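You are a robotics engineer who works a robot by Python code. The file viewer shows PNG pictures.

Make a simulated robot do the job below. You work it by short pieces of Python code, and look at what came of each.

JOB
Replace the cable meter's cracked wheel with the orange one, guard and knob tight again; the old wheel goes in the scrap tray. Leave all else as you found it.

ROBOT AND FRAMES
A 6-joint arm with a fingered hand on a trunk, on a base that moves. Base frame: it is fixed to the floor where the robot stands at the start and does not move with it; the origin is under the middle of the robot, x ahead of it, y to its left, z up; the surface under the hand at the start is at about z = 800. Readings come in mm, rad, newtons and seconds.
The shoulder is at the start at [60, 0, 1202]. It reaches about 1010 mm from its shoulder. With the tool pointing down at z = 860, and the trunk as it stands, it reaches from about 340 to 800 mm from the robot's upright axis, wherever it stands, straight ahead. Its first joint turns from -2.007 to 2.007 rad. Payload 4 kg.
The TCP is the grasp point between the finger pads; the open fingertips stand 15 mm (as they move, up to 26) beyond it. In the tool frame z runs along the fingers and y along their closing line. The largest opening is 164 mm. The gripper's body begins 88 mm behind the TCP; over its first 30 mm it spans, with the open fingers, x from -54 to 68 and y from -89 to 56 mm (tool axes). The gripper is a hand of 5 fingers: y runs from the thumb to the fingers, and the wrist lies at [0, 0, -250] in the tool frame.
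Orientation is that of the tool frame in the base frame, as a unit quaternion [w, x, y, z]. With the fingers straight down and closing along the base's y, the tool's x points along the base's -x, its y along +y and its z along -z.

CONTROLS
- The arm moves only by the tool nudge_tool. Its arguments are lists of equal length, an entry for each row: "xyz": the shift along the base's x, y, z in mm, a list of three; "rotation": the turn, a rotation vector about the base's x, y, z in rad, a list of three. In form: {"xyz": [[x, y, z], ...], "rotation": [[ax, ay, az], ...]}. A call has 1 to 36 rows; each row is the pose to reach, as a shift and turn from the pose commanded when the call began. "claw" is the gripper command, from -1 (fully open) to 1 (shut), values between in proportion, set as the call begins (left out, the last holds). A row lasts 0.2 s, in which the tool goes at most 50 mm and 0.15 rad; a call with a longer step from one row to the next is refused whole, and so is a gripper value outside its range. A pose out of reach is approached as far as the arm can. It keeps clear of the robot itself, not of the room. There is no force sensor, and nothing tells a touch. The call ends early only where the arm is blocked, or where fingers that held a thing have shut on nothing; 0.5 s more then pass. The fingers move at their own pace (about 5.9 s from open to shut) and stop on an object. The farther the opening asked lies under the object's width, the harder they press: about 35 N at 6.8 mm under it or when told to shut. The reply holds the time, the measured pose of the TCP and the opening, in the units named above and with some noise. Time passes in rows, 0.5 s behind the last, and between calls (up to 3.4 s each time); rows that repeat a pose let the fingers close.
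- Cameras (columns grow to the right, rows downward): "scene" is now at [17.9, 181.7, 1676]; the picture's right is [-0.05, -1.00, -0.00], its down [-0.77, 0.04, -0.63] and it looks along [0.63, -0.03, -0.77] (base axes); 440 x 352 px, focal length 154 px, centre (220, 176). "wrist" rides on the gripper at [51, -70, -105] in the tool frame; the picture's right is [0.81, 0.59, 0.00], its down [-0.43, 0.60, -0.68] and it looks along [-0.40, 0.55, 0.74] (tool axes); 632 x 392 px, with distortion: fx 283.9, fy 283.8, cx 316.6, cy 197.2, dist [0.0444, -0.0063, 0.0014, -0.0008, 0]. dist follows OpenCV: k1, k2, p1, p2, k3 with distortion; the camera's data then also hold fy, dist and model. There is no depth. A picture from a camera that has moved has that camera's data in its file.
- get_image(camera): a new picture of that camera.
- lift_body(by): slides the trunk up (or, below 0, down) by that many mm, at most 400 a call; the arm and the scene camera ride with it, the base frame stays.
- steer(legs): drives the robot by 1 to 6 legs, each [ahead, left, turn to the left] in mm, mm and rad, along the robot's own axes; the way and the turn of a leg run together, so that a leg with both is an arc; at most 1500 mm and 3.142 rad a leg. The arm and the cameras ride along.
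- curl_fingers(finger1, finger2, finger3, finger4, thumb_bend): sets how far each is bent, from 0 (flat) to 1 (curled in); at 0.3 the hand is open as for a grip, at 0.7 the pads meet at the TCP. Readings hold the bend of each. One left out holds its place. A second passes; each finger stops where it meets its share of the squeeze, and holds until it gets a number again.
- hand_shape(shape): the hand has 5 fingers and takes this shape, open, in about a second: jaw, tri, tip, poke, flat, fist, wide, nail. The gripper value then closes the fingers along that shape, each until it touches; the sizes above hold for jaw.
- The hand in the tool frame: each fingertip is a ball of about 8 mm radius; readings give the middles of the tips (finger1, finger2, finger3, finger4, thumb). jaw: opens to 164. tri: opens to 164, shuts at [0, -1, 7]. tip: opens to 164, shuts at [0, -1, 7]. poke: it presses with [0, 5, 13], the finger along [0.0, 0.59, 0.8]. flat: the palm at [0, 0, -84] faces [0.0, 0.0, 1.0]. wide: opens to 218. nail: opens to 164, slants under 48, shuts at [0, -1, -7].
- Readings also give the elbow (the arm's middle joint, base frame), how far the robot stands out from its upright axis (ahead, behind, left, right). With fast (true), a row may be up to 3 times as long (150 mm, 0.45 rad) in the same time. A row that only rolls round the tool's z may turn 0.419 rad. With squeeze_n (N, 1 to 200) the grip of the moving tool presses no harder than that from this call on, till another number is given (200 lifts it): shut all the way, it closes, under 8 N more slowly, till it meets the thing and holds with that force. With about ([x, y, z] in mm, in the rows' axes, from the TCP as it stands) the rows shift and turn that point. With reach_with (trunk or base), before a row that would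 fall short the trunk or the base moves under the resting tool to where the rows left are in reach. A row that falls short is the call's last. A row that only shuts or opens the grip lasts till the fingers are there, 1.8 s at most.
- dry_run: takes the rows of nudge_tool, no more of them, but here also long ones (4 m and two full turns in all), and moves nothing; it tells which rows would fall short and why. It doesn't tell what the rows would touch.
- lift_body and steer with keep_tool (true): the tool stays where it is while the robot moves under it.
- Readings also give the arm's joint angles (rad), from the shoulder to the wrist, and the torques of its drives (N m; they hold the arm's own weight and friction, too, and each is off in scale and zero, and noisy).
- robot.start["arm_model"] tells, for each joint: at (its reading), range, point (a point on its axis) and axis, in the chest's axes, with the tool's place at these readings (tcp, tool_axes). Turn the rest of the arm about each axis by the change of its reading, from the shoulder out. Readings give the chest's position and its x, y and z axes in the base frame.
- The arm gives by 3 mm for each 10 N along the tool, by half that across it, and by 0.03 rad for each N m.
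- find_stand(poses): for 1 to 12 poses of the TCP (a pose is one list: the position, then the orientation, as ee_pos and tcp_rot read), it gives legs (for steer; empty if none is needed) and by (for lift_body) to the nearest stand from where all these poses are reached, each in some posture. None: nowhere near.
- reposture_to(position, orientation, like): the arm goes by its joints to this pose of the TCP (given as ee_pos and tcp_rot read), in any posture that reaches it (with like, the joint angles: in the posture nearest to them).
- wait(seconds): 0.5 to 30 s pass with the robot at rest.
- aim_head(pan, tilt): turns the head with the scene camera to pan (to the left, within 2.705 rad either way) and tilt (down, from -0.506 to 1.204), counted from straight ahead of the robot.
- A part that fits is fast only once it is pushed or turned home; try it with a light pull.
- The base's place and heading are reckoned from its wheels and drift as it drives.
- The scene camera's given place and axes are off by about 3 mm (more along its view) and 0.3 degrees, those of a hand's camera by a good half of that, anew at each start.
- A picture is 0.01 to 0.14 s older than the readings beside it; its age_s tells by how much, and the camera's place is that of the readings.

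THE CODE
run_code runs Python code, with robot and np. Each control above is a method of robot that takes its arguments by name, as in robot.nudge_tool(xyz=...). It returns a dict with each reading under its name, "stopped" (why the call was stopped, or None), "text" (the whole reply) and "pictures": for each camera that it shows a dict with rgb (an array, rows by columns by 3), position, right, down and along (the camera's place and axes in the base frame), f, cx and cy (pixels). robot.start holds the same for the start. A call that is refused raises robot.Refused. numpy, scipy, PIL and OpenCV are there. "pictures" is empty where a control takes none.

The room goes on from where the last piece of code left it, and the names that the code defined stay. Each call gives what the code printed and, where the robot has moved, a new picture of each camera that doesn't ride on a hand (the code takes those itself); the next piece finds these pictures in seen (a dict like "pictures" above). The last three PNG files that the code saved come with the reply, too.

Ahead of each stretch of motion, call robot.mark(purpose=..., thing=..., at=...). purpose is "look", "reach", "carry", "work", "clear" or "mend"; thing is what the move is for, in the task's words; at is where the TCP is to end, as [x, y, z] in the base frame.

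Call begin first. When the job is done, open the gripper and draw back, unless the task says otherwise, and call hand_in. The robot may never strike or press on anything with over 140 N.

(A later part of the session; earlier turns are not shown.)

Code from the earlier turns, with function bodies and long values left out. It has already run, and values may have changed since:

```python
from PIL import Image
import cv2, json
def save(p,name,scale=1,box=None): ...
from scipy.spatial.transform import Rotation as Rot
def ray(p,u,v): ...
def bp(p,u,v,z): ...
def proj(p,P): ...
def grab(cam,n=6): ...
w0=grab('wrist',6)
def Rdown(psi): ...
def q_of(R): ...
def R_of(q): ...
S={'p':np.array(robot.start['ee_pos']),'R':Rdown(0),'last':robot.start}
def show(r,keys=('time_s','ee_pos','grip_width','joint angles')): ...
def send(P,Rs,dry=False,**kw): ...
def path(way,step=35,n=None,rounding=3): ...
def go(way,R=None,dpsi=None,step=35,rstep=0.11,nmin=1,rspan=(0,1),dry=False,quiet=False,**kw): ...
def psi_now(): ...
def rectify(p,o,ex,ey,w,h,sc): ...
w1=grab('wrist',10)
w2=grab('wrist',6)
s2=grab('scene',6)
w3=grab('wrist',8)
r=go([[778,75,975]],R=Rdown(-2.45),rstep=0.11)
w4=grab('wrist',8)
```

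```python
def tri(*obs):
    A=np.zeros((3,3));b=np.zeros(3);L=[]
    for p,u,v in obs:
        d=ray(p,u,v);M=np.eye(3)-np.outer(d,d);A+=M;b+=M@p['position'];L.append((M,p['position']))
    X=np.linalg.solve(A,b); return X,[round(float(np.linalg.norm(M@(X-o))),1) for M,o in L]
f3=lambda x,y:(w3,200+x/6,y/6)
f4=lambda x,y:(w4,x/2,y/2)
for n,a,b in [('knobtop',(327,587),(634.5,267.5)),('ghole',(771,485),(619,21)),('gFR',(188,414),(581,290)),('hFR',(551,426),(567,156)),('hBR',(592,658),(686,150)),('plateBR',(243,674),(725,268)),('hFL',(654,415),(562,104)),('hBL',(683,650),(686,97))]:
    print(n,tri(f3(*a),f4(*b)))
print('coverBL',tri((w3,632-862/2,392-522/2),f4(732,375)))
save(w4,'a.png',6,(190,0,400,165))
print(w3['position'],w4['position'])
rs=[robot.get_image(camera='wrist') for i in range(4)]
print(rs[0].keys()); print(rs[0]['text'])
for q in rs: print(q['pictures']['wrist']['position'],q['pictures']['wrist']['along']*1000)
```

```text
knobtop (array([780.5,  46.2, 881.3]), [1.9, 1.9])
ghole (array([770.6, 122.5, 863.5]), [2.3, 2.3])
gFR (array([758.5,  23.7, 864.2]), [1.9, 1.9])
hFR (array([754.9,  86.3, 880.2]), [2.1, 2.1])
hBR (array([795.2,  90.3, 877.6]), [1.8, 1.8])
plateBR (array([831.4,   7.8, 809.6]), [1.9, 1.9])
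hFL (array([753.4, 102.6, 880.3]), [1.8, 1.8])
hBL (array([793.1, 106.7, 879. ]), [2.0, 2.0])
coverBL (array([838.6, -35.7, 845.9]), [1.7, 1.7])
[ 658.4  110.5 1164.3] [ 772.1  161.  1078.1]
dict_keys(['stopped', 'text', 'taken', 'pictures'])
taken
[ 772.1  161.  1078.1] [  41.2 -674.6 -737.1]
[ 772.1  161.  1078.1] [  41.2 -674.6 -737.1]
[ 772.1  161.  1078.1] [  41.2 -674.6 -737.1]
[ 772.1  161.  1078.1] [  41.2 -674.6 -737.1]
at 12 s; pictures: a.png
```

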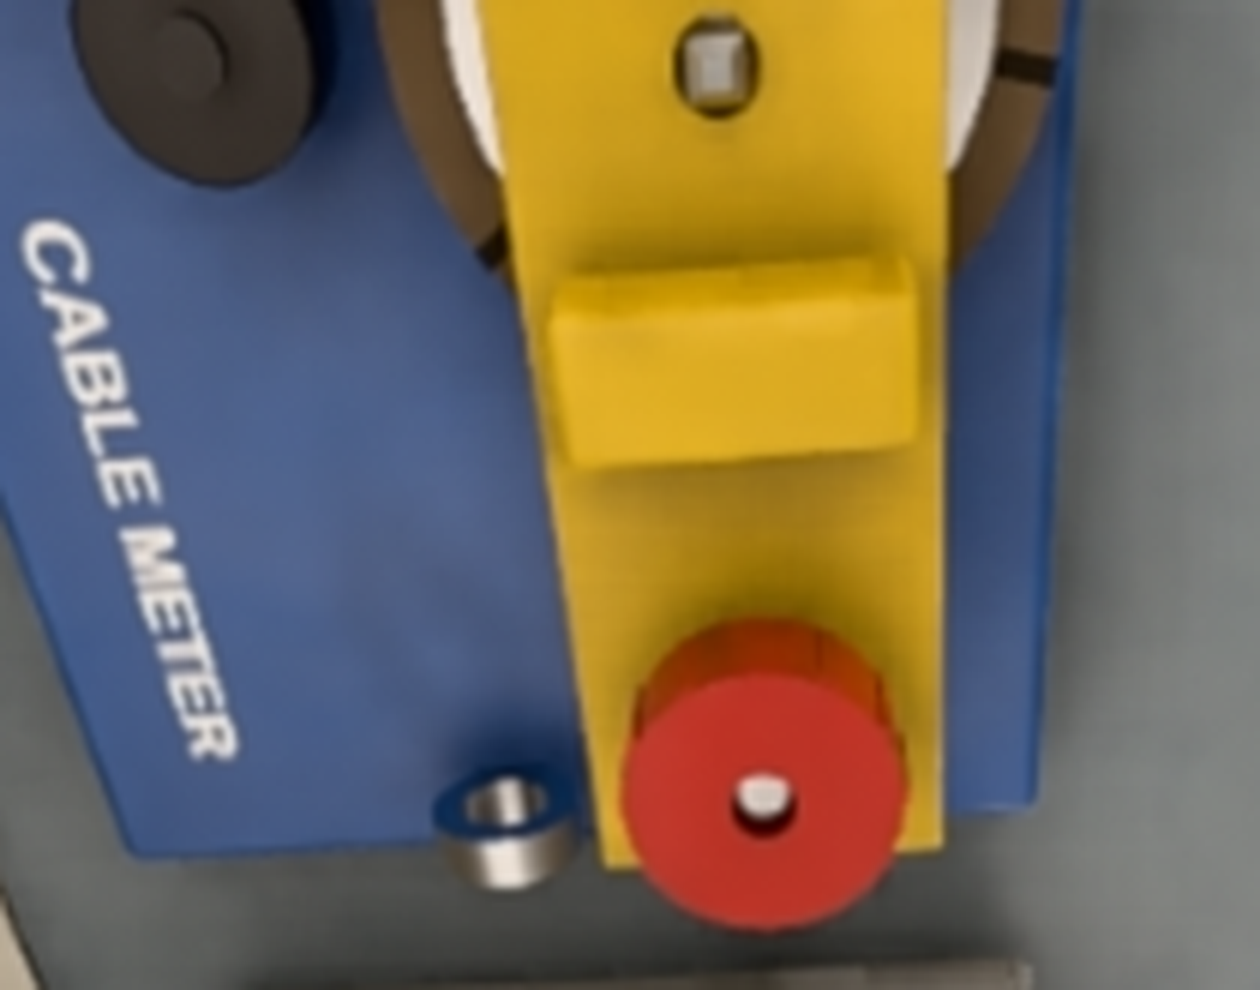

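```python
for n,p,u,v,z in [('gusset foot',w4,231,267,804),('gusset foot2',w4,198,266,804),('foot far corner',w4,248,292,803),('foot near',w4,170,105,803),('foot left edge',w4,50,55,803),('foot left edge',w4,2,56,803),('x',w4,44,244,804),('x',w4,0,276,804)]:
    print(n,bp(p,u,v,z))
print(bp(w2,632-665/2,392-769/2,803),bp(w2,632-330/2,392-717/2,803),bp(w2,632-1,392-672/2,803))
save(w4,'a.png',4,(0,40,260,392))
s4=grab('scene',8);save(s4,'b.png',9,(150,180,260,270))
```

```text
gusset foot [ 654.3 -257.4  804. ]
gusset foot2 [ 600.6 -257.3  804. ]
foot far corner [ 674.5 -339.4  803. ]
foot near [633.1  25.1 803. ]
foot left edge [543.5  63.6 803. ]
foot left edge [502.7  59.3 803. ]
x [ 390.4 -209.2  804. ]
x [ 275.7 -299.4  804. ]
[ 679.9 -355.5  803. ] [ 652.5 -115.8  803. ] [624.2 134.9 803. ]
at 12 s; pictures: a.png, b.png
```

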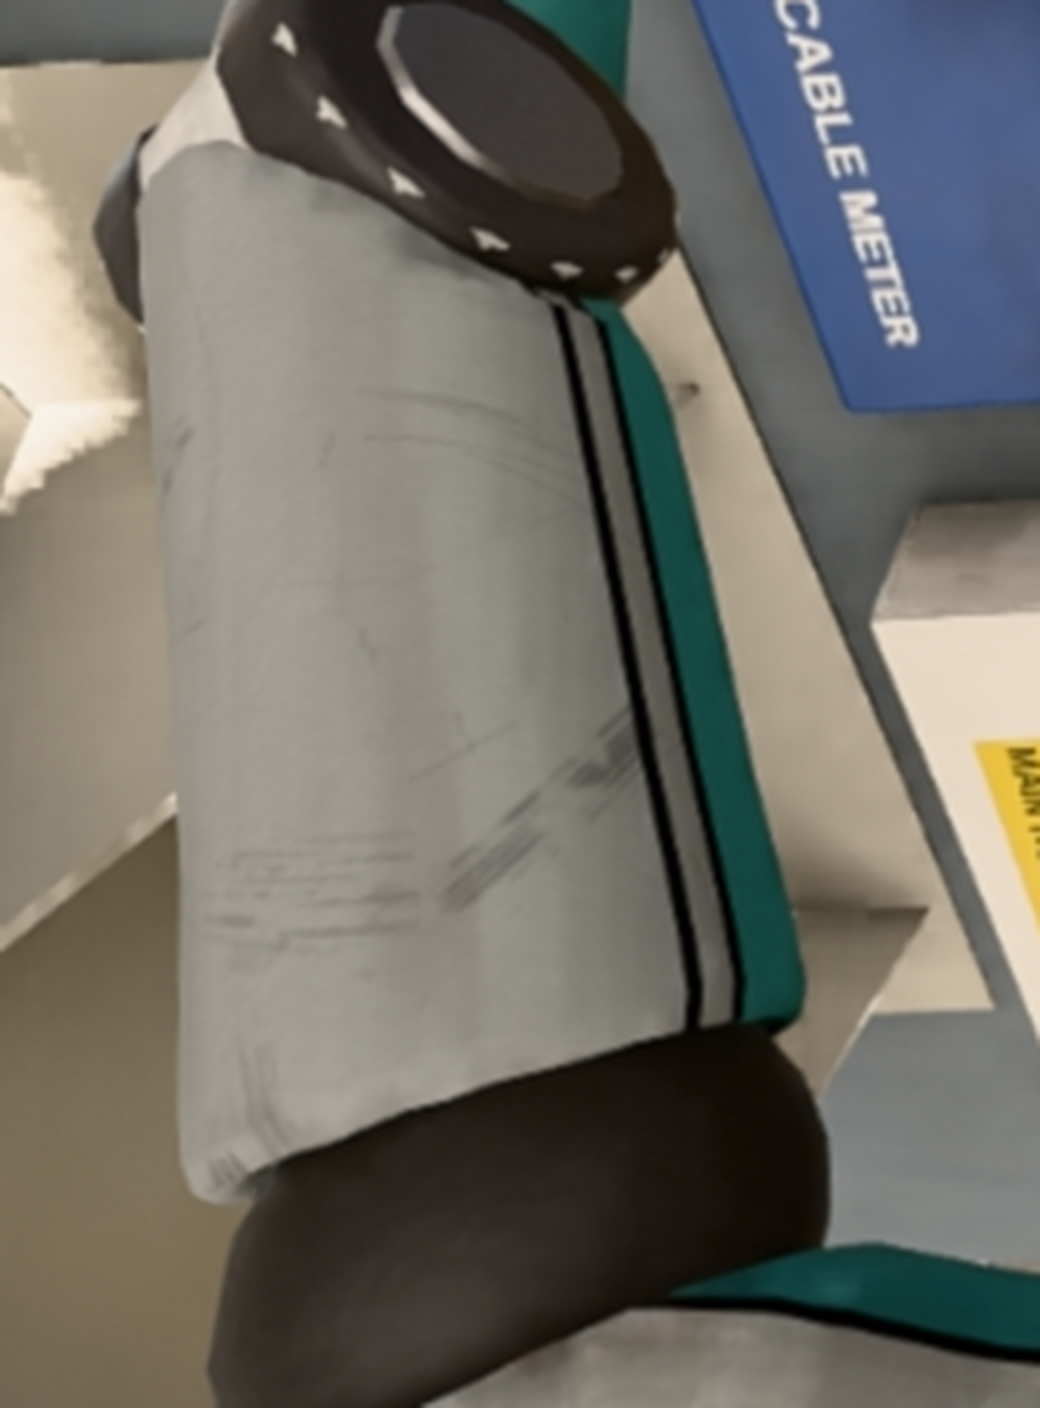

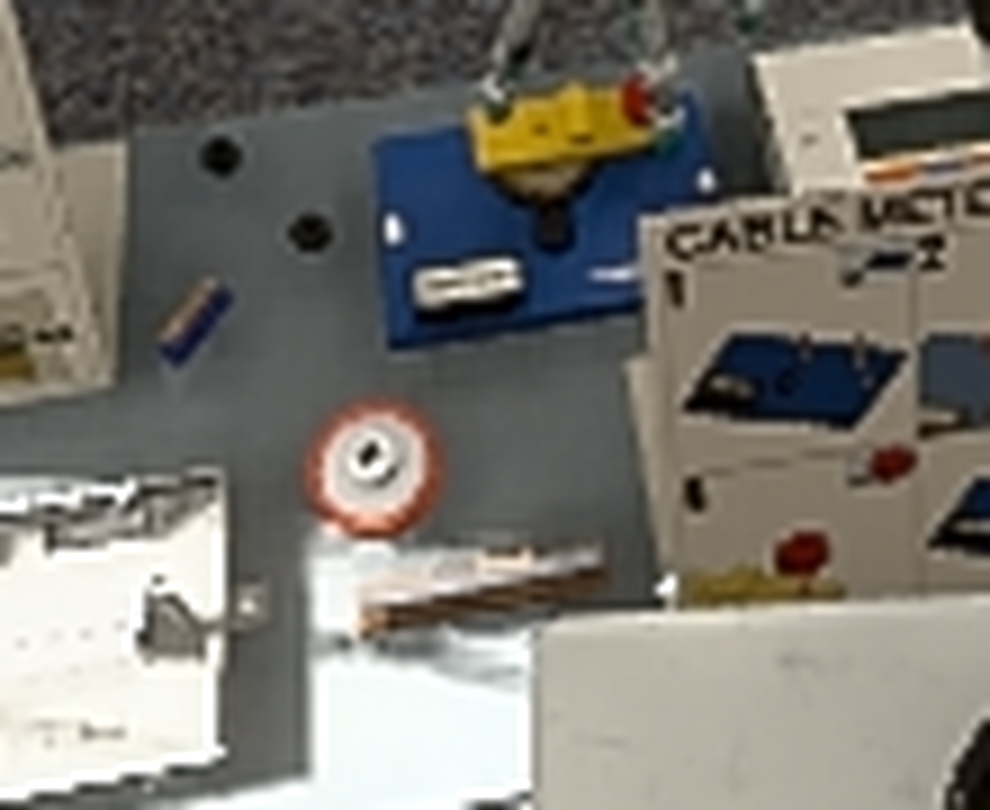

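```python
LOG=[]
def snap(n=6):
    w=grab('wrist',n); w['r']=S['last']; w['cmd']=(S['p'].copy(),S['R']); LOG.append(w); return w
r4=S['last']; w4['r']=r4
def cl(opening): return float(np.clip(1-opening/82,-1,1))
r=robot.hand_shape(shape='tri'); print(r['fingertips'],r['bend'])
r=go([[780,46,925]],R=Rdown(-4.0),rstep=0.085,claw=cl(56))
print(r['fingertips'],r['bend'],r['joint torques'])
w5=snap(8)
save(w5,'a.png',2)
```

```text
[[108.3, -35.2, -7.3], [52.5, 72.6, 7.5], [-53.8, 72.7, 7.0], [-109.4, -35.7, -7.0], [0.4, -90.3, 7.0]] [0.08, 0.3, 0.3, 0.08, 0.27]
{'time_s': 17.5, 'ee_pos': [780.8, 46.8, 923.6], 'grip_width': 56.3, 'joint angles': [-0.284, 0.59, 0.0, 1.899, 0.002, 0.653, 2.717]} psi 2.281 z [0.001, 0.002, -1.0] stopped None
[[111.5, -35.7, -10.3], [21.1, 28.9, 6.1], [-20.8, 29.4, 5.4], [-113.1, -36.3, -11.3], [-0.8, -34.9, 6.0]] [0.0, 0.56, 0.57, 0.0, 0.56] [0.47, -22.12, 0.63, -5.04, 0.04, -0.1, -0.07]
at 18 s; pictures: scene, a.png
```

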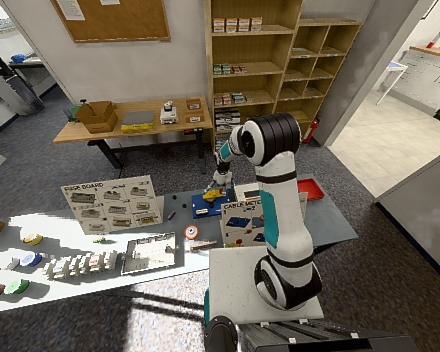

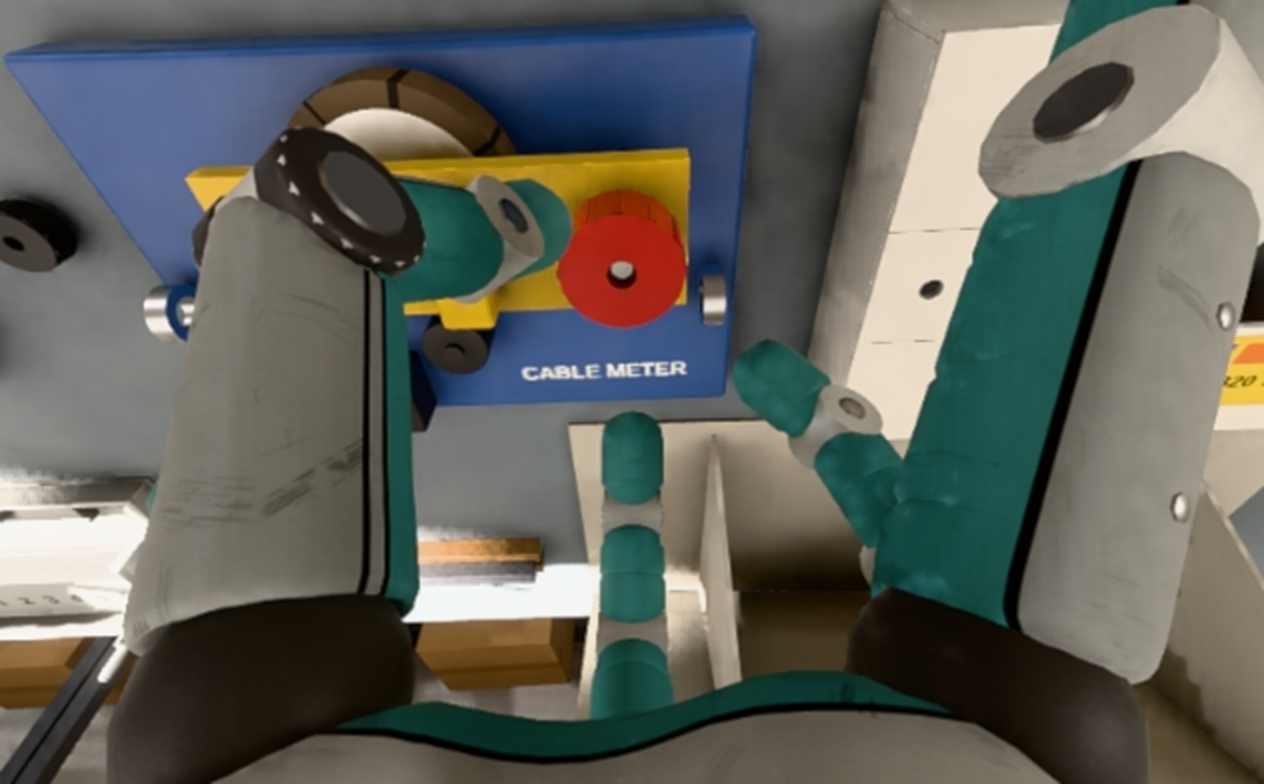

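```python
save(w5,'a.png',6,(190,0,430,230))
save(w5,'b.png',6,(0,0,240,200))
save(w3,'c.png',6,(60,60,260,170))
for w,r_ in [(w0,robot.start),(w4,r4),(w5,w5['r'])]:
    R=R_of(r_['tcp_rot']); print(R.inv().apply(w['position']-r_['ee_pos']),[np.round(R.inv().apply(w[k]),4).tolist() for k in('right','down','along')])
```

```text
[  48.4  -71.3 -102.6] [[0.8099, 0.5867, -0.0013], [-0.4318, 0.5946, -0.6783], [-0.3971, 0.5498, 0.7348]]
[  50.1  -69.9 -103.7] [[0.809, 0.588, 0.0018], [-0.4324, 0.597, -0.6758], [-0.3985, 0.5459, 0.7371]]
[  51.   -68.8 -106. ] [[0.8091, 0.5876, -0.0014], [-0.4325, 0.5939, -0.6783], [-0.3977, 0.5495, 0.7348]]
at 18 s; pictures: a.png, b.png, c.png
```

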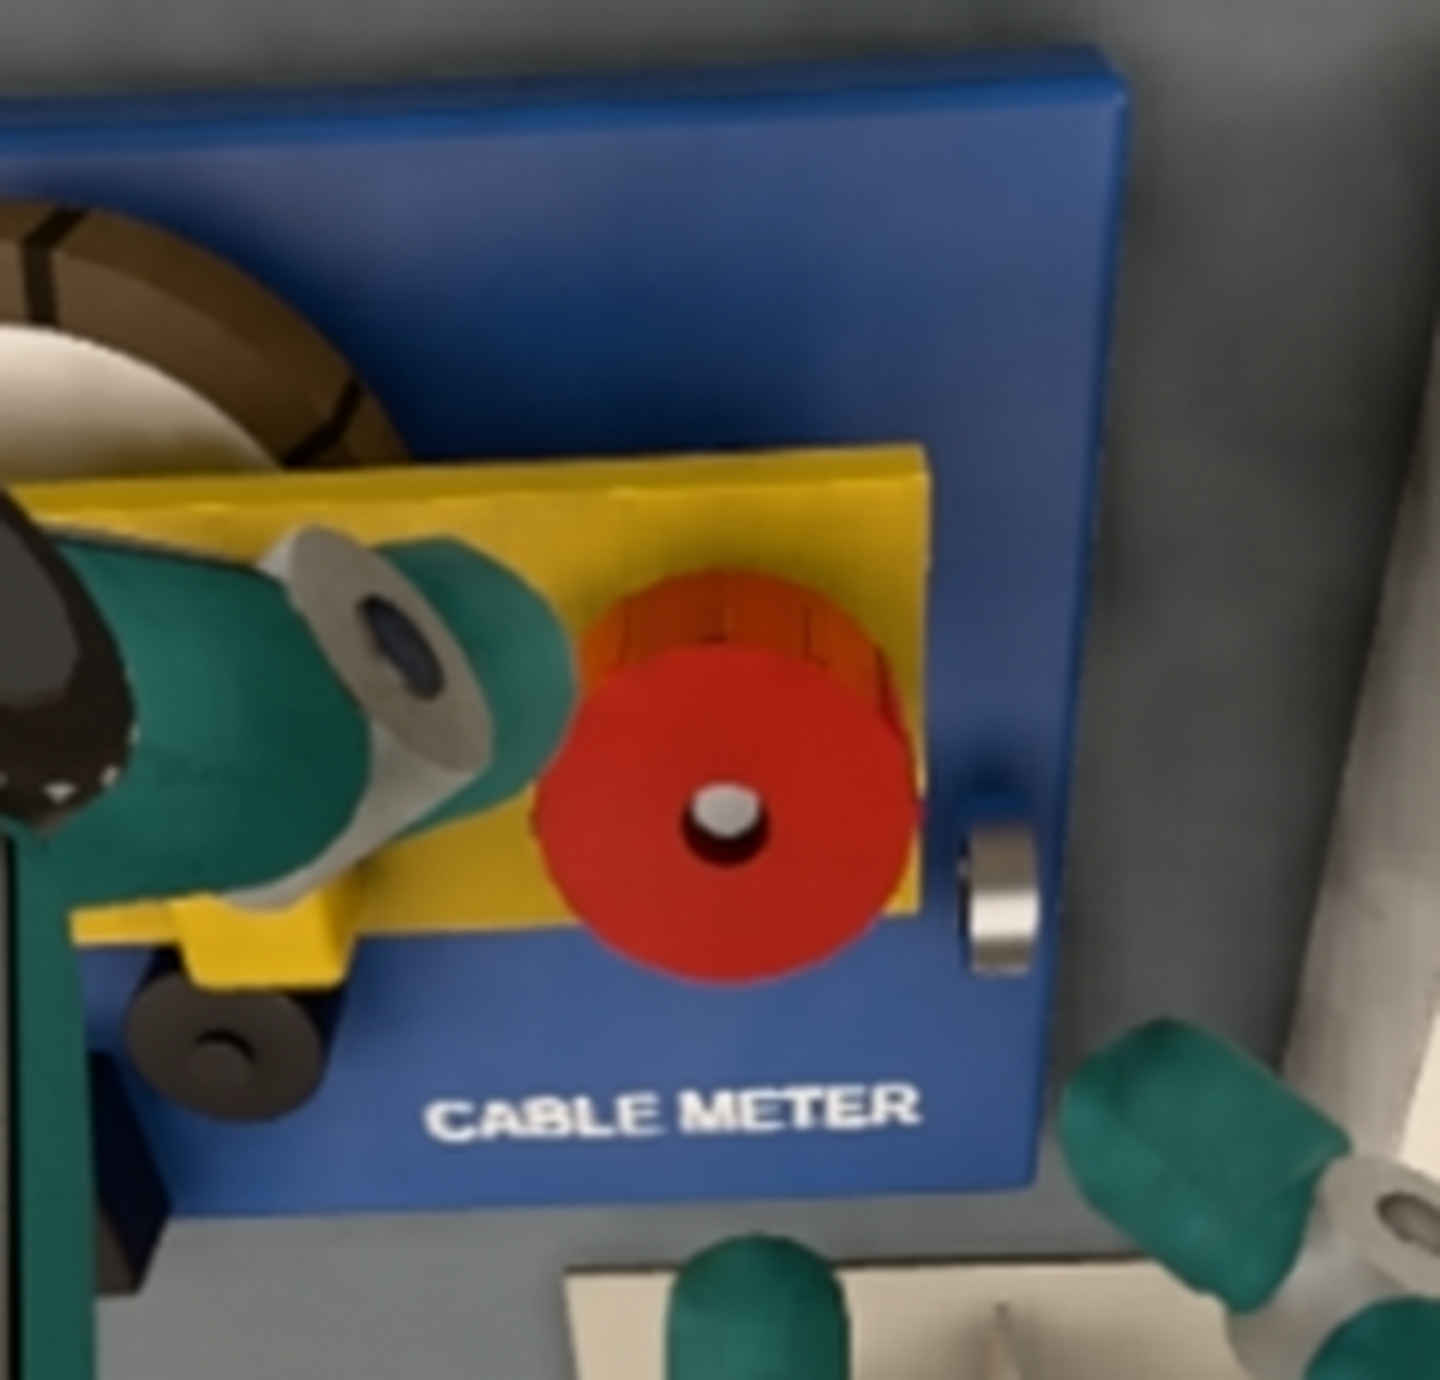

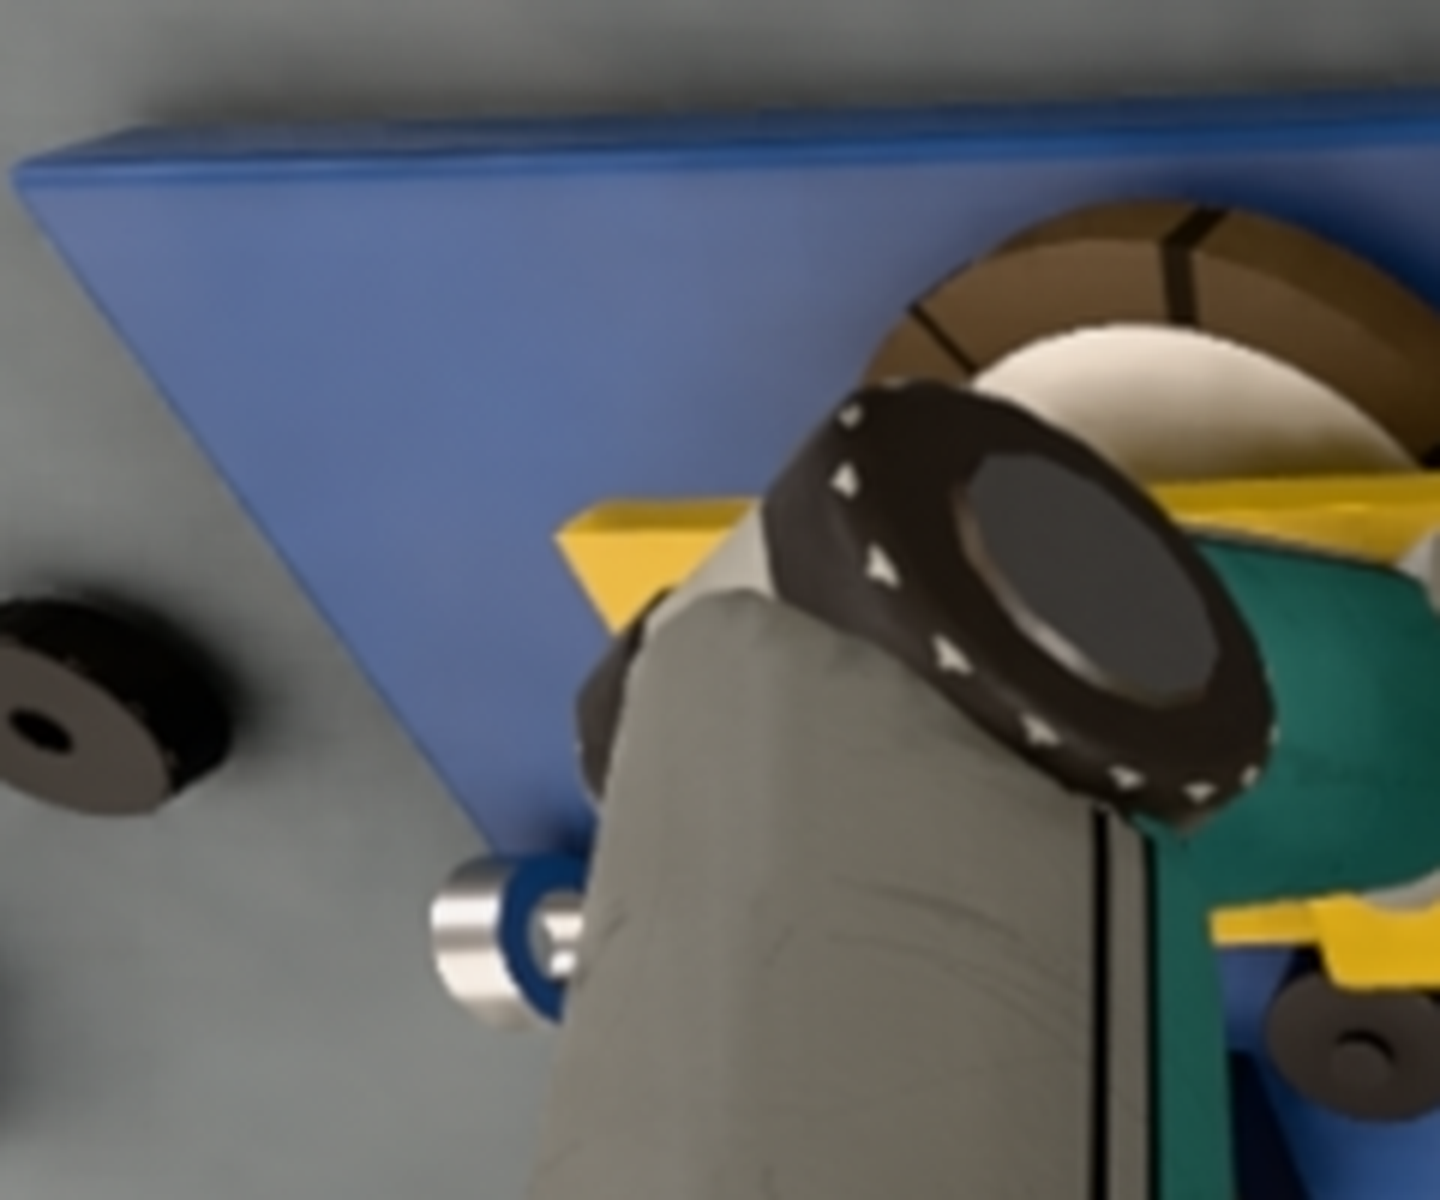

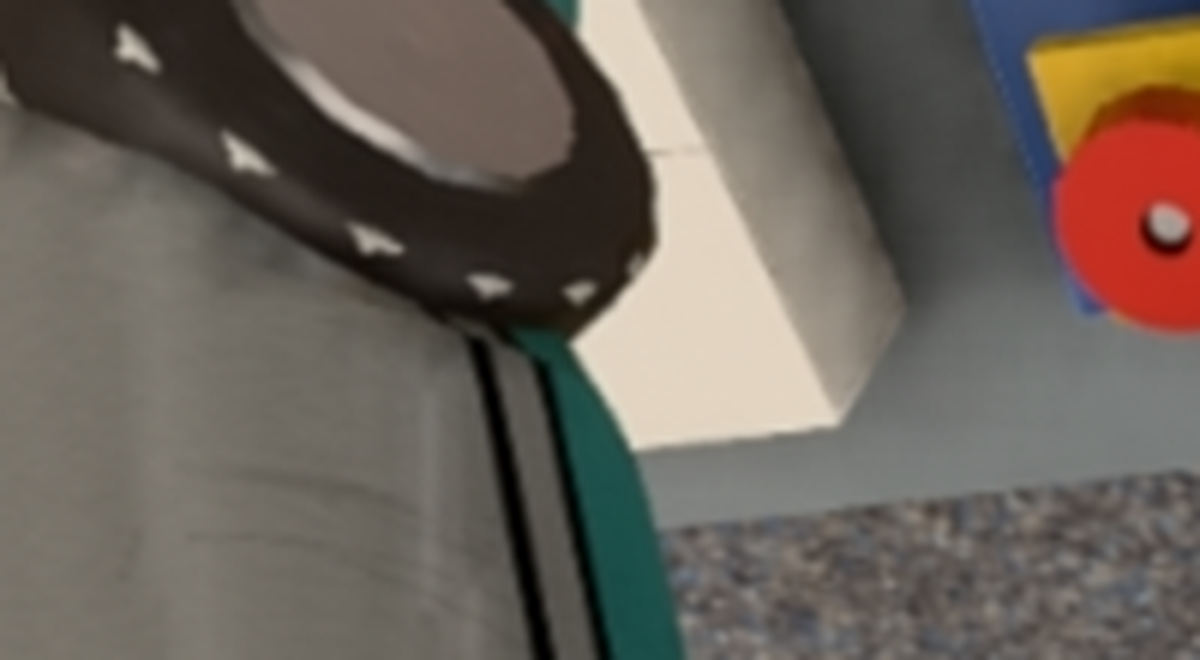

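```python
from scipy.optimize import least_squares
g4=lambda x,y:(w4,190+x/6,y/6); g5=lambda x,y:(w5,190+x/6,y/6); h5=lambda x,y:(w5,x/6,y/6)
OBS={'knobtop':[f3(327,587),g4(764,805),g5(726,824)],
'gFR':[f3(188,414),g4(604,868),g5(919,911)],
'gBR':[g4(944,847),g5(931,478)],
'gBL':[f3(1046,584),h5(556,538)],
'pBR':[f3(243,674),g4(1037,804),g5(1128,92)],
'pBL':[f3(1378,523),h5(14,180)],
'pFR':[g4(134,857),g5(1036,1186)],
'hFR':[f3(551,426),g4(566,468),g5(345,986)],
'hFL':[f3(654,415),g4(548,315),g5(194,989)],
'hBR':[f3(592,658),g4(918,442)],
'cBL':[(w3,60+838/6,60+426/6),(w4,366,187.5),(w5,472.5,16)],
'chole':[(w4,293.5,205.3),(w5,465.5,144.5)],
'roller':[g4(185,58),g5(222,1057)],
'ghole':[f3(771,485),g4(717,67)]}
def corr(p,c,e=None):
    q=dict(p); M=np.stack([p['right'],p['down'],p['along']],1)
    q['position']=p['position']+M@c[:3]; M2=M@Rot.from_rotvec(c[3:6]).as_matrix()
    if e is not None:
        q['position']=q['position']+e[:3]; M2=Rot.from_rotvec(e[3:]).as_matrix()@M2
    q['right'],q['down'],q['along']=M2.T; return q
def bundle(OBS,sv=(0.15,0.0004),verbose=True):
    names=list(OBS); views=[]
    for n in names:
        for p,u,v in OBS[n]:
            if not any(p is q for q in views): views.append(p)
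    X0=np.array([tri(*OBS[n])[0] for n in names]); nv=len(views)
    idx=[[(i,u,v) for i,n in enumerate(names) for p,u,v in OBS[n] if p is q] for q in views]
    def res(x):
        c=x[:6];E=x[6:6+6*nv].reshape(nv,6);X=x[6+6*nv:].reshape(-1,3);out=[]
        for q,e,ii in zip(views,E,idx):
            ii=np.array(ii); out.append(((proj(corr(q,c,e),X[ii[:,0].astype(int)])-ii[:,1:])/0.4).ravel())
        out+= [c[:3]/2,c[3:]/0.004,(E[:,:3]/sv[0]).ravel(),(E[:,3:]/sv[1]).ravel()]
        return np.concatenate(out)
    x0=np.r_[np.zeros(6+6*nv),X0.ravel()]
    s=least_squares(res,x0,x_scale='jac'); cov=np.linalg.inv(s.jac.T@s.jac); sd=np.sqrt(np.diag(cov))
    X=s.x[6+6*nv:].reshape(-1,3); SD=sd[6+6*nv:].reshape(-1,3)
    if verbose:
        print('cost',s.cost,'c',s.x[:3],s.x[3:6]*1000,'sd',sd[:3],sd[3:6]*1000)
        for n,a,b in zip(names,X,SD): print(n,a,b)
        print(s.x[6:6+6*nv].reshape(nv,6)*[1,1,1,1000,1000,1000])
    return s.x[:6],dict(zip(names,X))
C,X=bundle(OBS)
C2,X2=bundle(OBS,sv=(0.6,0.002))
```

```text
cost 42.194413656614955 c [0.4 2.  1.1] [1.4 0.2 6.7] sd [0.5 1.5 1.6] [2.4 2.8 2.9]
knobtop [780.   48.4 888.1] [0.3 0.3 2.2]
gFR [758.9  25.6 868.5] [0.3 0.3 2.2]
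gBR [806.4  31.5 868.6] [0.4 0.4 2.3]
gBL [789.  171.  869.2] [0.5 0.6 2.2]
pBR [829.1  10.4 818.6] [0.5 0.5 2.4]
pBL [799.5 246.2 818.2] [0.7 0.9 2.3]
pFR [672.4 -10.1 816.8] [0.8 0.7 2.5]
hFR [755.8  86.9 884.6] [0.3 0.3 2.2]
hFL [754.2 102.6 884.7] [0.3 0.3 2.2]
hBR [794.9  91.3 882.6] [0.4 0.4 2.5]
cBL [837.1 -34.  850.5] [0.6 0.7 2.3]
chole [760.1 -65.  850.4] [0.7 1.  2.4]
roller [709.3 114.9 841.3] [0.5 0.4 2.3]
ghole [771.  122.4 868.9] [0.4 0.4 2.5]
[[-0.2  0.2 -0.2  0.5  0.6  0.2]
 [ 0.  -0.5  0.3 -1.   0.  -0.2]
 [ 0.2  0.2 -0.1  0.4 -0.4 -0.1]]
cost 14.341137278095044 c [0.6 0.7 0.6] [-0.8  1.8  1.8] sd [0.7 1.6 1.6] [2.9 2.9 3.1]
knobtop [780.3  48.2 886.4] [0.6 0.6 2.6]
gFR [759.1  25.2 866.8] [0.6 0.7 2.7]
gBR [807.   31.3 867. ] [0.7 0.7 2.7]
gBL [788.5 172.  867.5] [0.7 1.  2.6]
pBR [829.9  10.3 816.7] [0.8 0.9 3.1]
pBL [798.8 247.5 816.8] [1.  1.5 2.9]
pFR [672.1 -11.4 815.1] [1.3 1.2 3.3]
hFR [755.6  86.9 883. ] [0.5 0.5 2.6]
hFL [754.  102.7 883.2] [0.5 0.6 2.6]
hBR [795.   91.5 881. ] [0.7 0.6 2.9]
cBL [838.3 -34.4 848.6] [0.9 1.2 2.9]
chole [760.8 -66.2 848.6] [0.9 1.5 3. ]
roller [708.9 114.8 840.1] [0.8 0.7 3. ]
ghole [770.8 122.6 866.9] [0.6 0.7 2.9]
[[-0.2  0.3 -0.2  1.3  1.4 -0. ]
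 [ 0.  -0.6  0.3 -2.3 -0.3 -0.9]
 [ 0.2  0.3 -0.2  0.9 -0.7  0.9]]
at 18 s; pictures: none, as the robot has not moved
```

```python
def zat(p,u,v,xy):
    d=ray(p,u,v);o=p['position'];t=((np.array(xy)-o[:2])@d[:2])/(d[:2]@d[:2]);return o+t*d
for c,XX in((C,X),(C2,X2)):
    q=corr(w5,c)
    print('plate top',zat(q,14/6,180/6,XX['pBL'][:2]),'bottom',zat(q,140/6,127/6,XX['pBL'][:2]),'guard top',zat(q,556/6,538/6,XX['gBL'][:2]),'bot',zat(q,600/6,503/6,XX['gBL'][:2]))
    print('knob edges',[np.linalg.norm((bp(q,190+x/6,y/6,XX['knobtop'][2])-XX['knobtop'])[:2]).round(1) for x,y in[(533,820),(920,815),(730,984),(728,644),(682,824),(770,824)]])
# nominal camera in tool
a=np.deg2rad(36); th=np.arcsin(0.677)
M_CT=np.array([[np.cos(a),np.sin(a),0],[-np.sin(a)*np.cos(th),np.cos(a)*np.cos(th),-np.sin(th)],[-np.sin(a)*np.sin(th),np.cos(a)*np.sin(th),np.cos(th)]]).T
P_CT=np.array([50.7,-69.8,-105])
def tool_of(w):
    M=np.stack([w['right'],w['down'],w['along']],1); R=Rot.from_matrix(M@M_CT.T); return w['position']-R.apply(P_CT),R
for w in (w0,w1,w2,w3,w4,w5):
    p,R=tool_of(w); print(p,(R*Rdown(0).inv()).as_euler('ZYX')*1000)
def overlay(p,curves,name,box=None,sc=6):
    box=box or (0,0,p['rgb'].shape[1],p['rgb'].shape[0])
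    im=np.array(Image.fromarray(p['rgb']).crop(box).resize(((box[2]-box[0])*sc,(box[3]-box[1])*sc),Image.LANCZOS))
    cols=[(0,255,0),(0,255,255),(255,0,255),(255,255,255)]
    for i,c in enumerate(curves):
        m=(proj(p,c)-box[:2])*sc
        if len(m)==1: cv2.drawMarker(im,tuple(m[0].round().astype(int).tolist()),cols[i%4],cv2.MARKER_CROSS,14,1)
        else: cv2.polylines(im,[(m*16).round().astype(np.int32)],False,cols[i%4],1,cv2.LINE_AA,4)
    Image.fromarray(im).save(name)
def circ(c,r,n=(0,0,1)):
    n=np.array(n,float);n/=np.linalg.norm(n);a=np.cross(n,[0,1,0.01]);a/=np.linalg.norm(a);b=np.cross(n,a);t=np.linspace(0,2*np.pi,73)[:,None]
    return np.array(c)+r*(np.cos(t)*a+np.sin(t)*b)
p,R=tool_of(w5); q=corr(w5,C2)
tips=[p+R.apply(t) for t in np.array(w5['r']['fingertips'])[[1,2,4]]]
overlay(q,[circ(t,8,t-q['position']) for t in tips]+[circ(X2['knobtop'],18)],'a.png',(220,70,440,270))
```

```text
plate top [799.1 246.1 817.9] bottom [800.2 246.5 798.7] guard top [788.6 170.8 869.1] bot [788.8 171.  861.2]
knob edges [np.float64(18.1), np.float64(18.5), np.float64(18.9), np.float64(17.5), np.float64(4.0), np.float64(4.3)]
plate top [798.5 247.4 816.5] bottom [799.6 247.8 797.3] guard top [788.2 171.8 867.5] bot [788.4 171.9 859.6]
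knob edges [np.float64(18.2), np.float64(18.7), np.float64(19.3), np.float64(17.6), np.float64(4.1), np.float64(4.4)]
[ 424.9 -300.1 1023.7] [-0.6  0.   0.1]
[ 450.  -232.7 1163.7] [-699.    -0.3   -1.8]
[ 685.6 -330.4 1163.2] [-693.     2.8   -2.4]
[ 745.1  109.4 1059.6] [-949.    -6.7   -0.2]
[777.3  75.1 973. ] [-2450.2    -0.5    -2.4]
[780.   45.7 924.8] [2281.6   -0.7    0.5]
at 18 s; pictures: a.png
```

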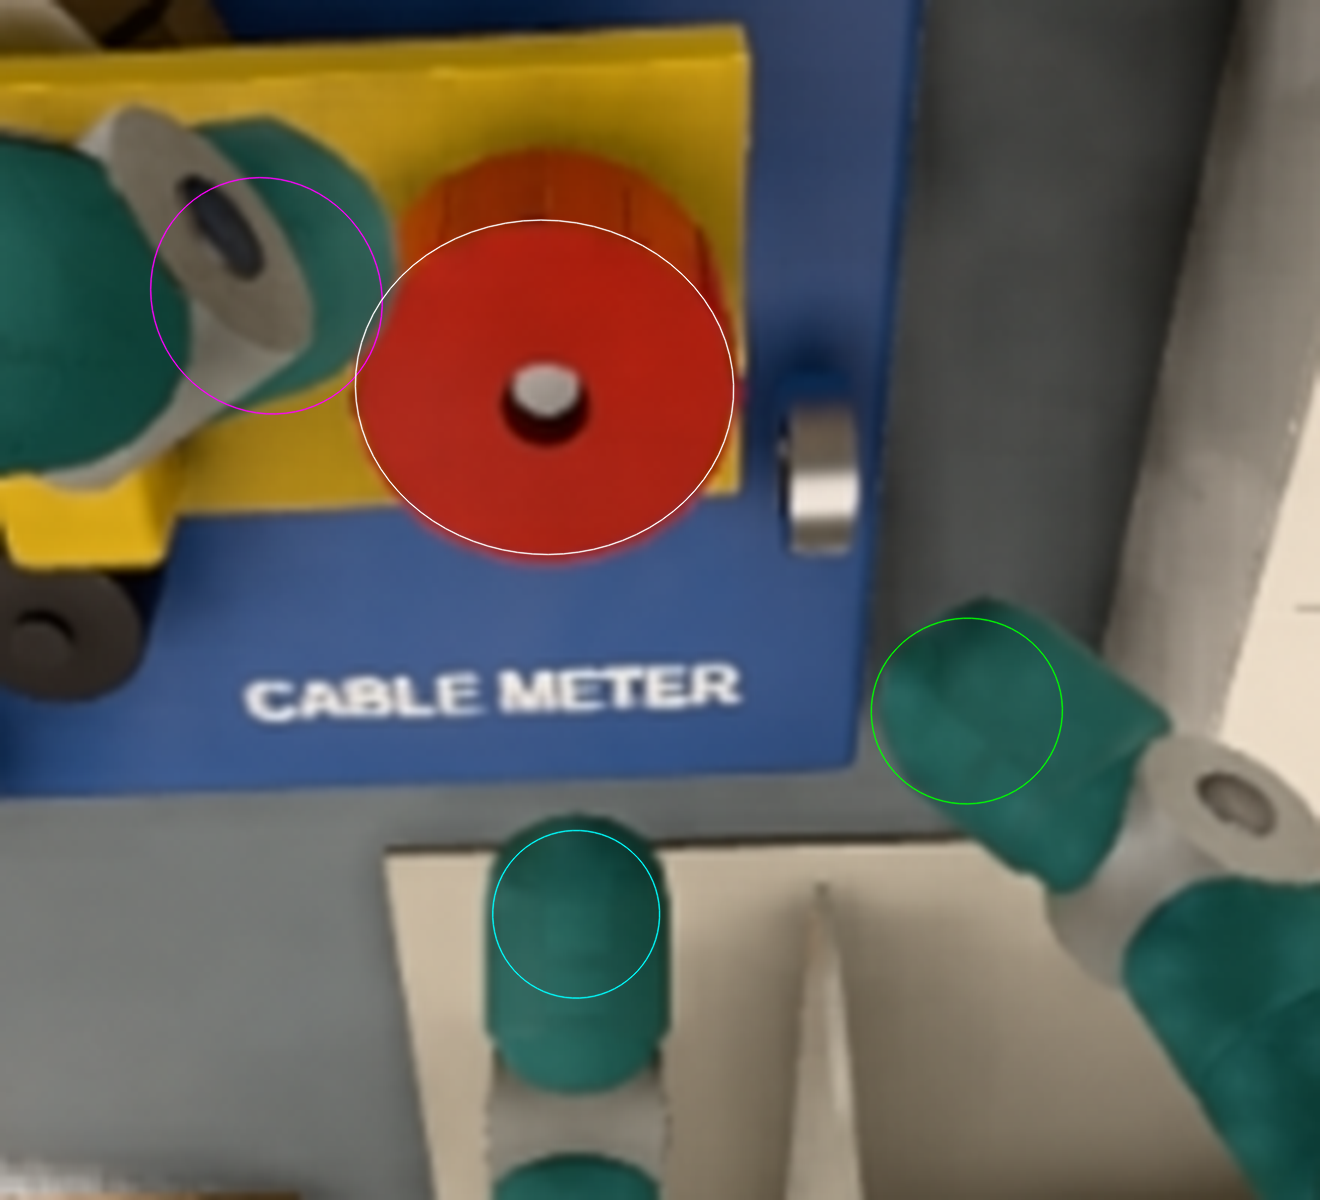

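```python
K=np.array([780.0,48.4])
robot.mark(purpose='reach',thing='knob',at=[780,48.4,886.5])
r=go([[K[0],K[1]+0.2,905],[K[0],K[1]+0.2,886.5]],step=10)
w6=snap(6); print(tool_of(w6)[0],r['joint torques'])
def hold(n=1,**kw):
    return send([S['p']]*n,[np.zeros(3)]*n,**kw)
r=hold(1,claw=1,squeeze_n=35); show(r); print(r['fingertips'],r['bend'],r['joint torques'])
w7=snap(6); print(tool_of(w7)[0])
save(w6,'a.png',2); save(w7,'b.png',2)
```

```text
{'time_s': 18.7, 'ee_pos': [780.3, 49.4, 886.5], 'grip_width': 56.3, 'joint angles': [-0.291, 0.674, 0.0, 1.883, 0.002, 0.585, 2.724]} psi 2.283 z [-0.003, -0.001, -1.0] stopped None
[780.1  48.2 886.8] [0.55, -23.0, 0.75, -4.37, 0.0, -0.12, -0.06]
{'time_s': 20.6, 'ee_pos': [781.0, 51.3, 886.2], 'grip_width': 30.9, 'joint angles': [-0.291, 0.674, 0.0, 1.883, 0.002, 0.583, 2.726]} psi 2.281 z [-0.001, -0.002, -1.0] stopped None
[[102.2, -33.3, -2.3], [12.6, 18.3, 5.2], [-13.0, 18.3, 6.2], [-104.0, -34.1, -3.0], [-0.3, -21.4, 6.3]] [0.15, 0.63, 0.63, 0.14, 0.63] [0.4, -23.29, 0.65, -4.07, -0.21, 0.62, -0.05]
[780.   49.6 885.3]
at 21 s; pictures: scene, a.png, b.png
```

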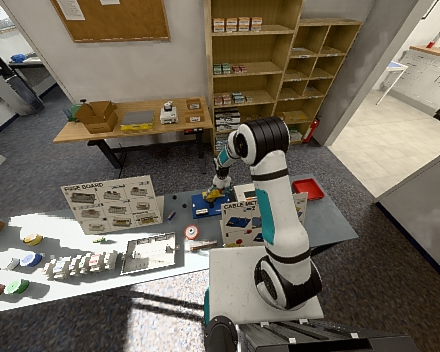

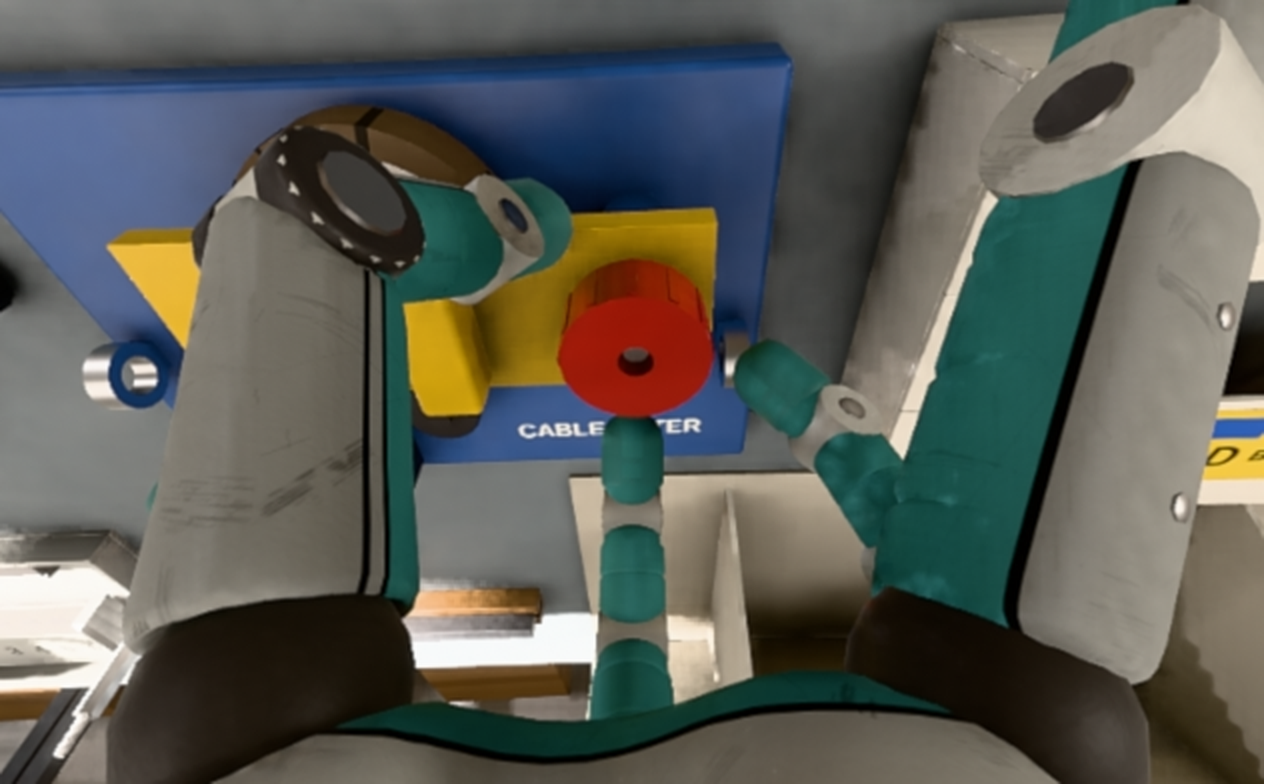

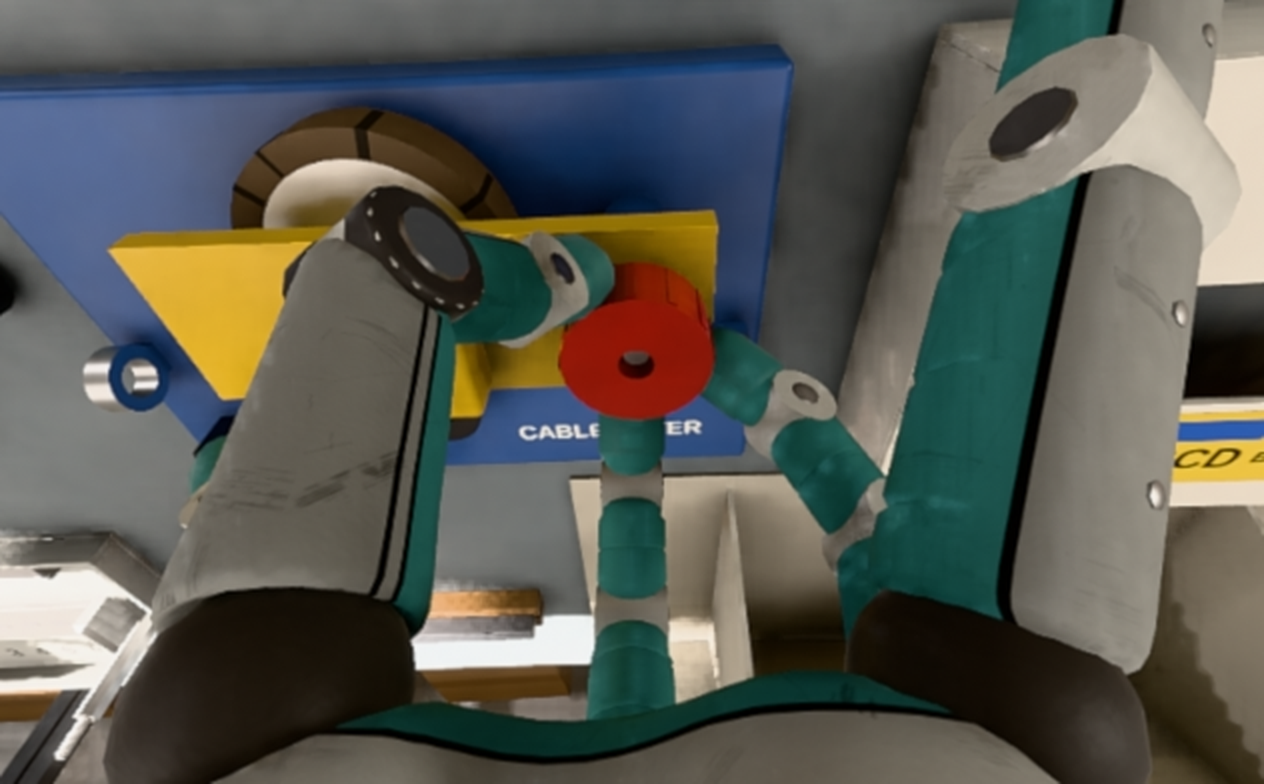

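```python
robot.mark(purpose='work',thing='knob',at=[780,48.4,889])
def turn(dpsi,dz=0,rstep=0.25,xy=None,**kw):
    n=int(np.ceil(abs(dpsi)/rstep)); t=np.arange(1,n+1)/n
    p0=S['p'].copy(); p1=p0+[0,0,dz]
    if xy is not None: p1[:2]=xy
    r=send([p0+(p1-p0)*x for x in t],[np.array([0,0,dpsi*x]) for x in t],**kw); show(r); print(r['fingertips'],r['joint torques']); return r
def meter_curves():
    pFL=X['pFR']+X['pBL']-X['pBR']; gFL=X['gFR']+X['gBL']-X['gBR']
    def poly(P): 
        P=np.array(P+[P[0]]); return np.concatenate([np.linspace(a,b,12) for a,b in zip(P[:-1],P[1:])])
    return [poly([X['pBR'],X['pBL'],pFL,X['pFR']]),poly([X['gBR'],X['gBL'],gFL,X['gFR']]),circ(X['knobtop'],18.3)]
r=turn(0.4,0.1,rstep=0.1)
w8=snap(6); overlay(corr(w8,C),meter_curves(),'a.png',sc=2)
```

```text
{'time_s': 21.8, 'ee_pos': [780.5, 50.9, 886.3], 'grip_width': 30.7, 'joint angles': [-0.291, 0.674, 0.0, 1.885, -0.002, 0.583, 2.332]} psi 2.679 z [-0.0, -0.002, -1.0] stopped None
[[99.9, -31.9, -0.7], [12.6, 18.3, 5.2], [-13.0, 18.3, 6.2], [-94.4, -29.7, 4.2], [-0.3, -21.4, 6.3]] [2.3, -23.51, 0.58, -4.26, -0.55, 0.85, -0.02]
at 22 s; pictures: scene, a.png
```

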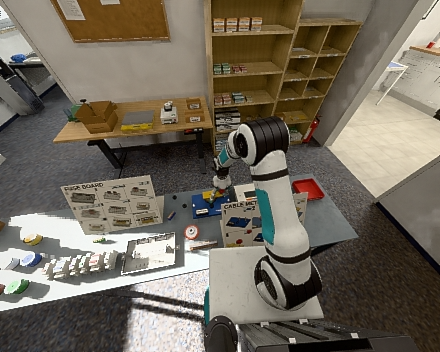

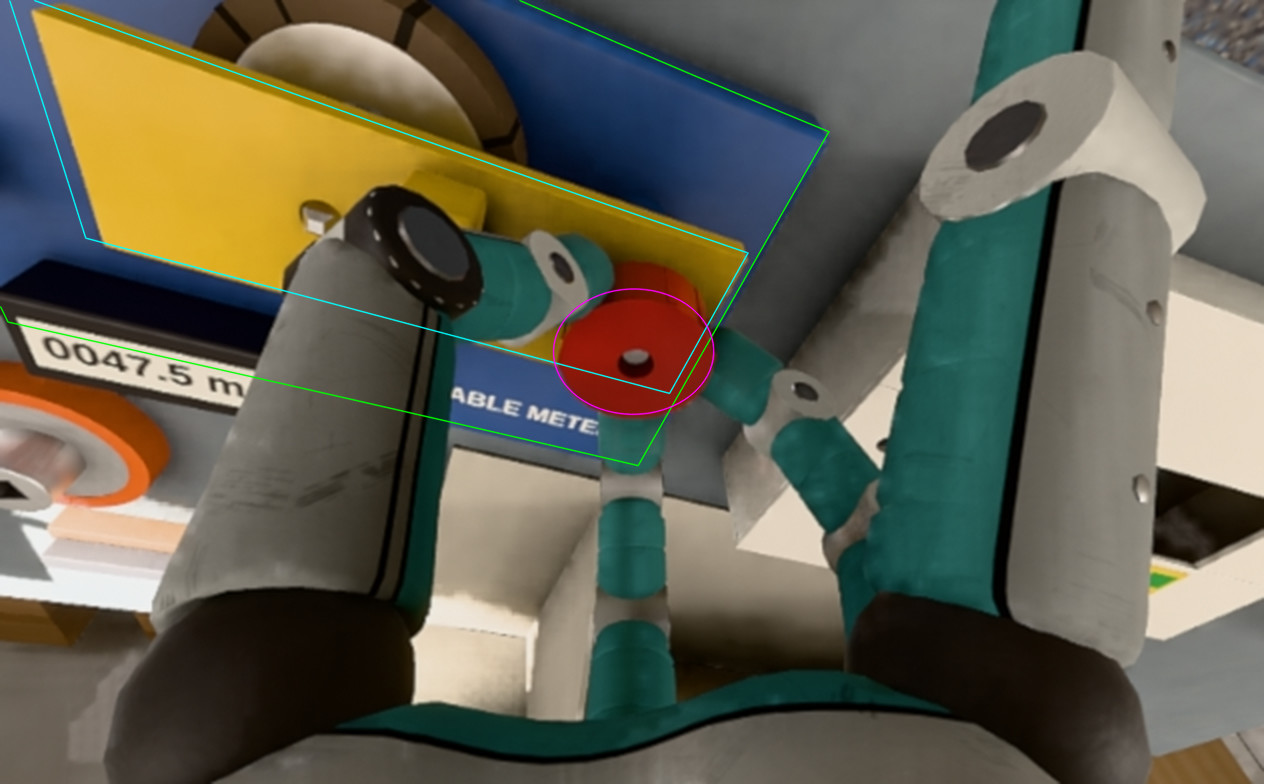

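```python
r=turn(2.6,1.0,rstep=0.3)
w9=snap(6); print(tool_of(w9)[0]); overlay(corr(w9,C),meter_curves(),'a.png',sc=2)
def side(ws,box,sc,name):
    ims=[Image.fromarray(w['rgb']).crop(box).resize(((box[2]-box[0])*sc,(box[3]-box[1])*sc),Image.LANCZOS) for w in ws]
    Image.fromarray(np.hstack([np.array(i) for i in ims])).save(name)
side([w7,w8,w9],(270,115,370,220),5,'b.png')
```

```text
{'time_s': 24.1, 'ee_pos': [781.7, 48.2, 886.3], 'grip_width': 30.6, 'joint angles': [-0.29, 0.667, 0.0, 1.892, -0.005, 0.574, -0.276]} psi -0.997 z [0.006, -0.001, -1.0] stopped None
[[89.8, -29.3, 5.6], [13.3, 18.8, 6.3], [-13.0, 18.3, 6.2], [-94.4, -29.7, 4.2], [-0.9, -21.1, 5.3]] [-1.46, -24.49, 0.59, -3.92, 0.23, 1.45, -0.05]
[781.   46.4 885.5]
at 24 s; pictures: scene, a.png, b.png
```

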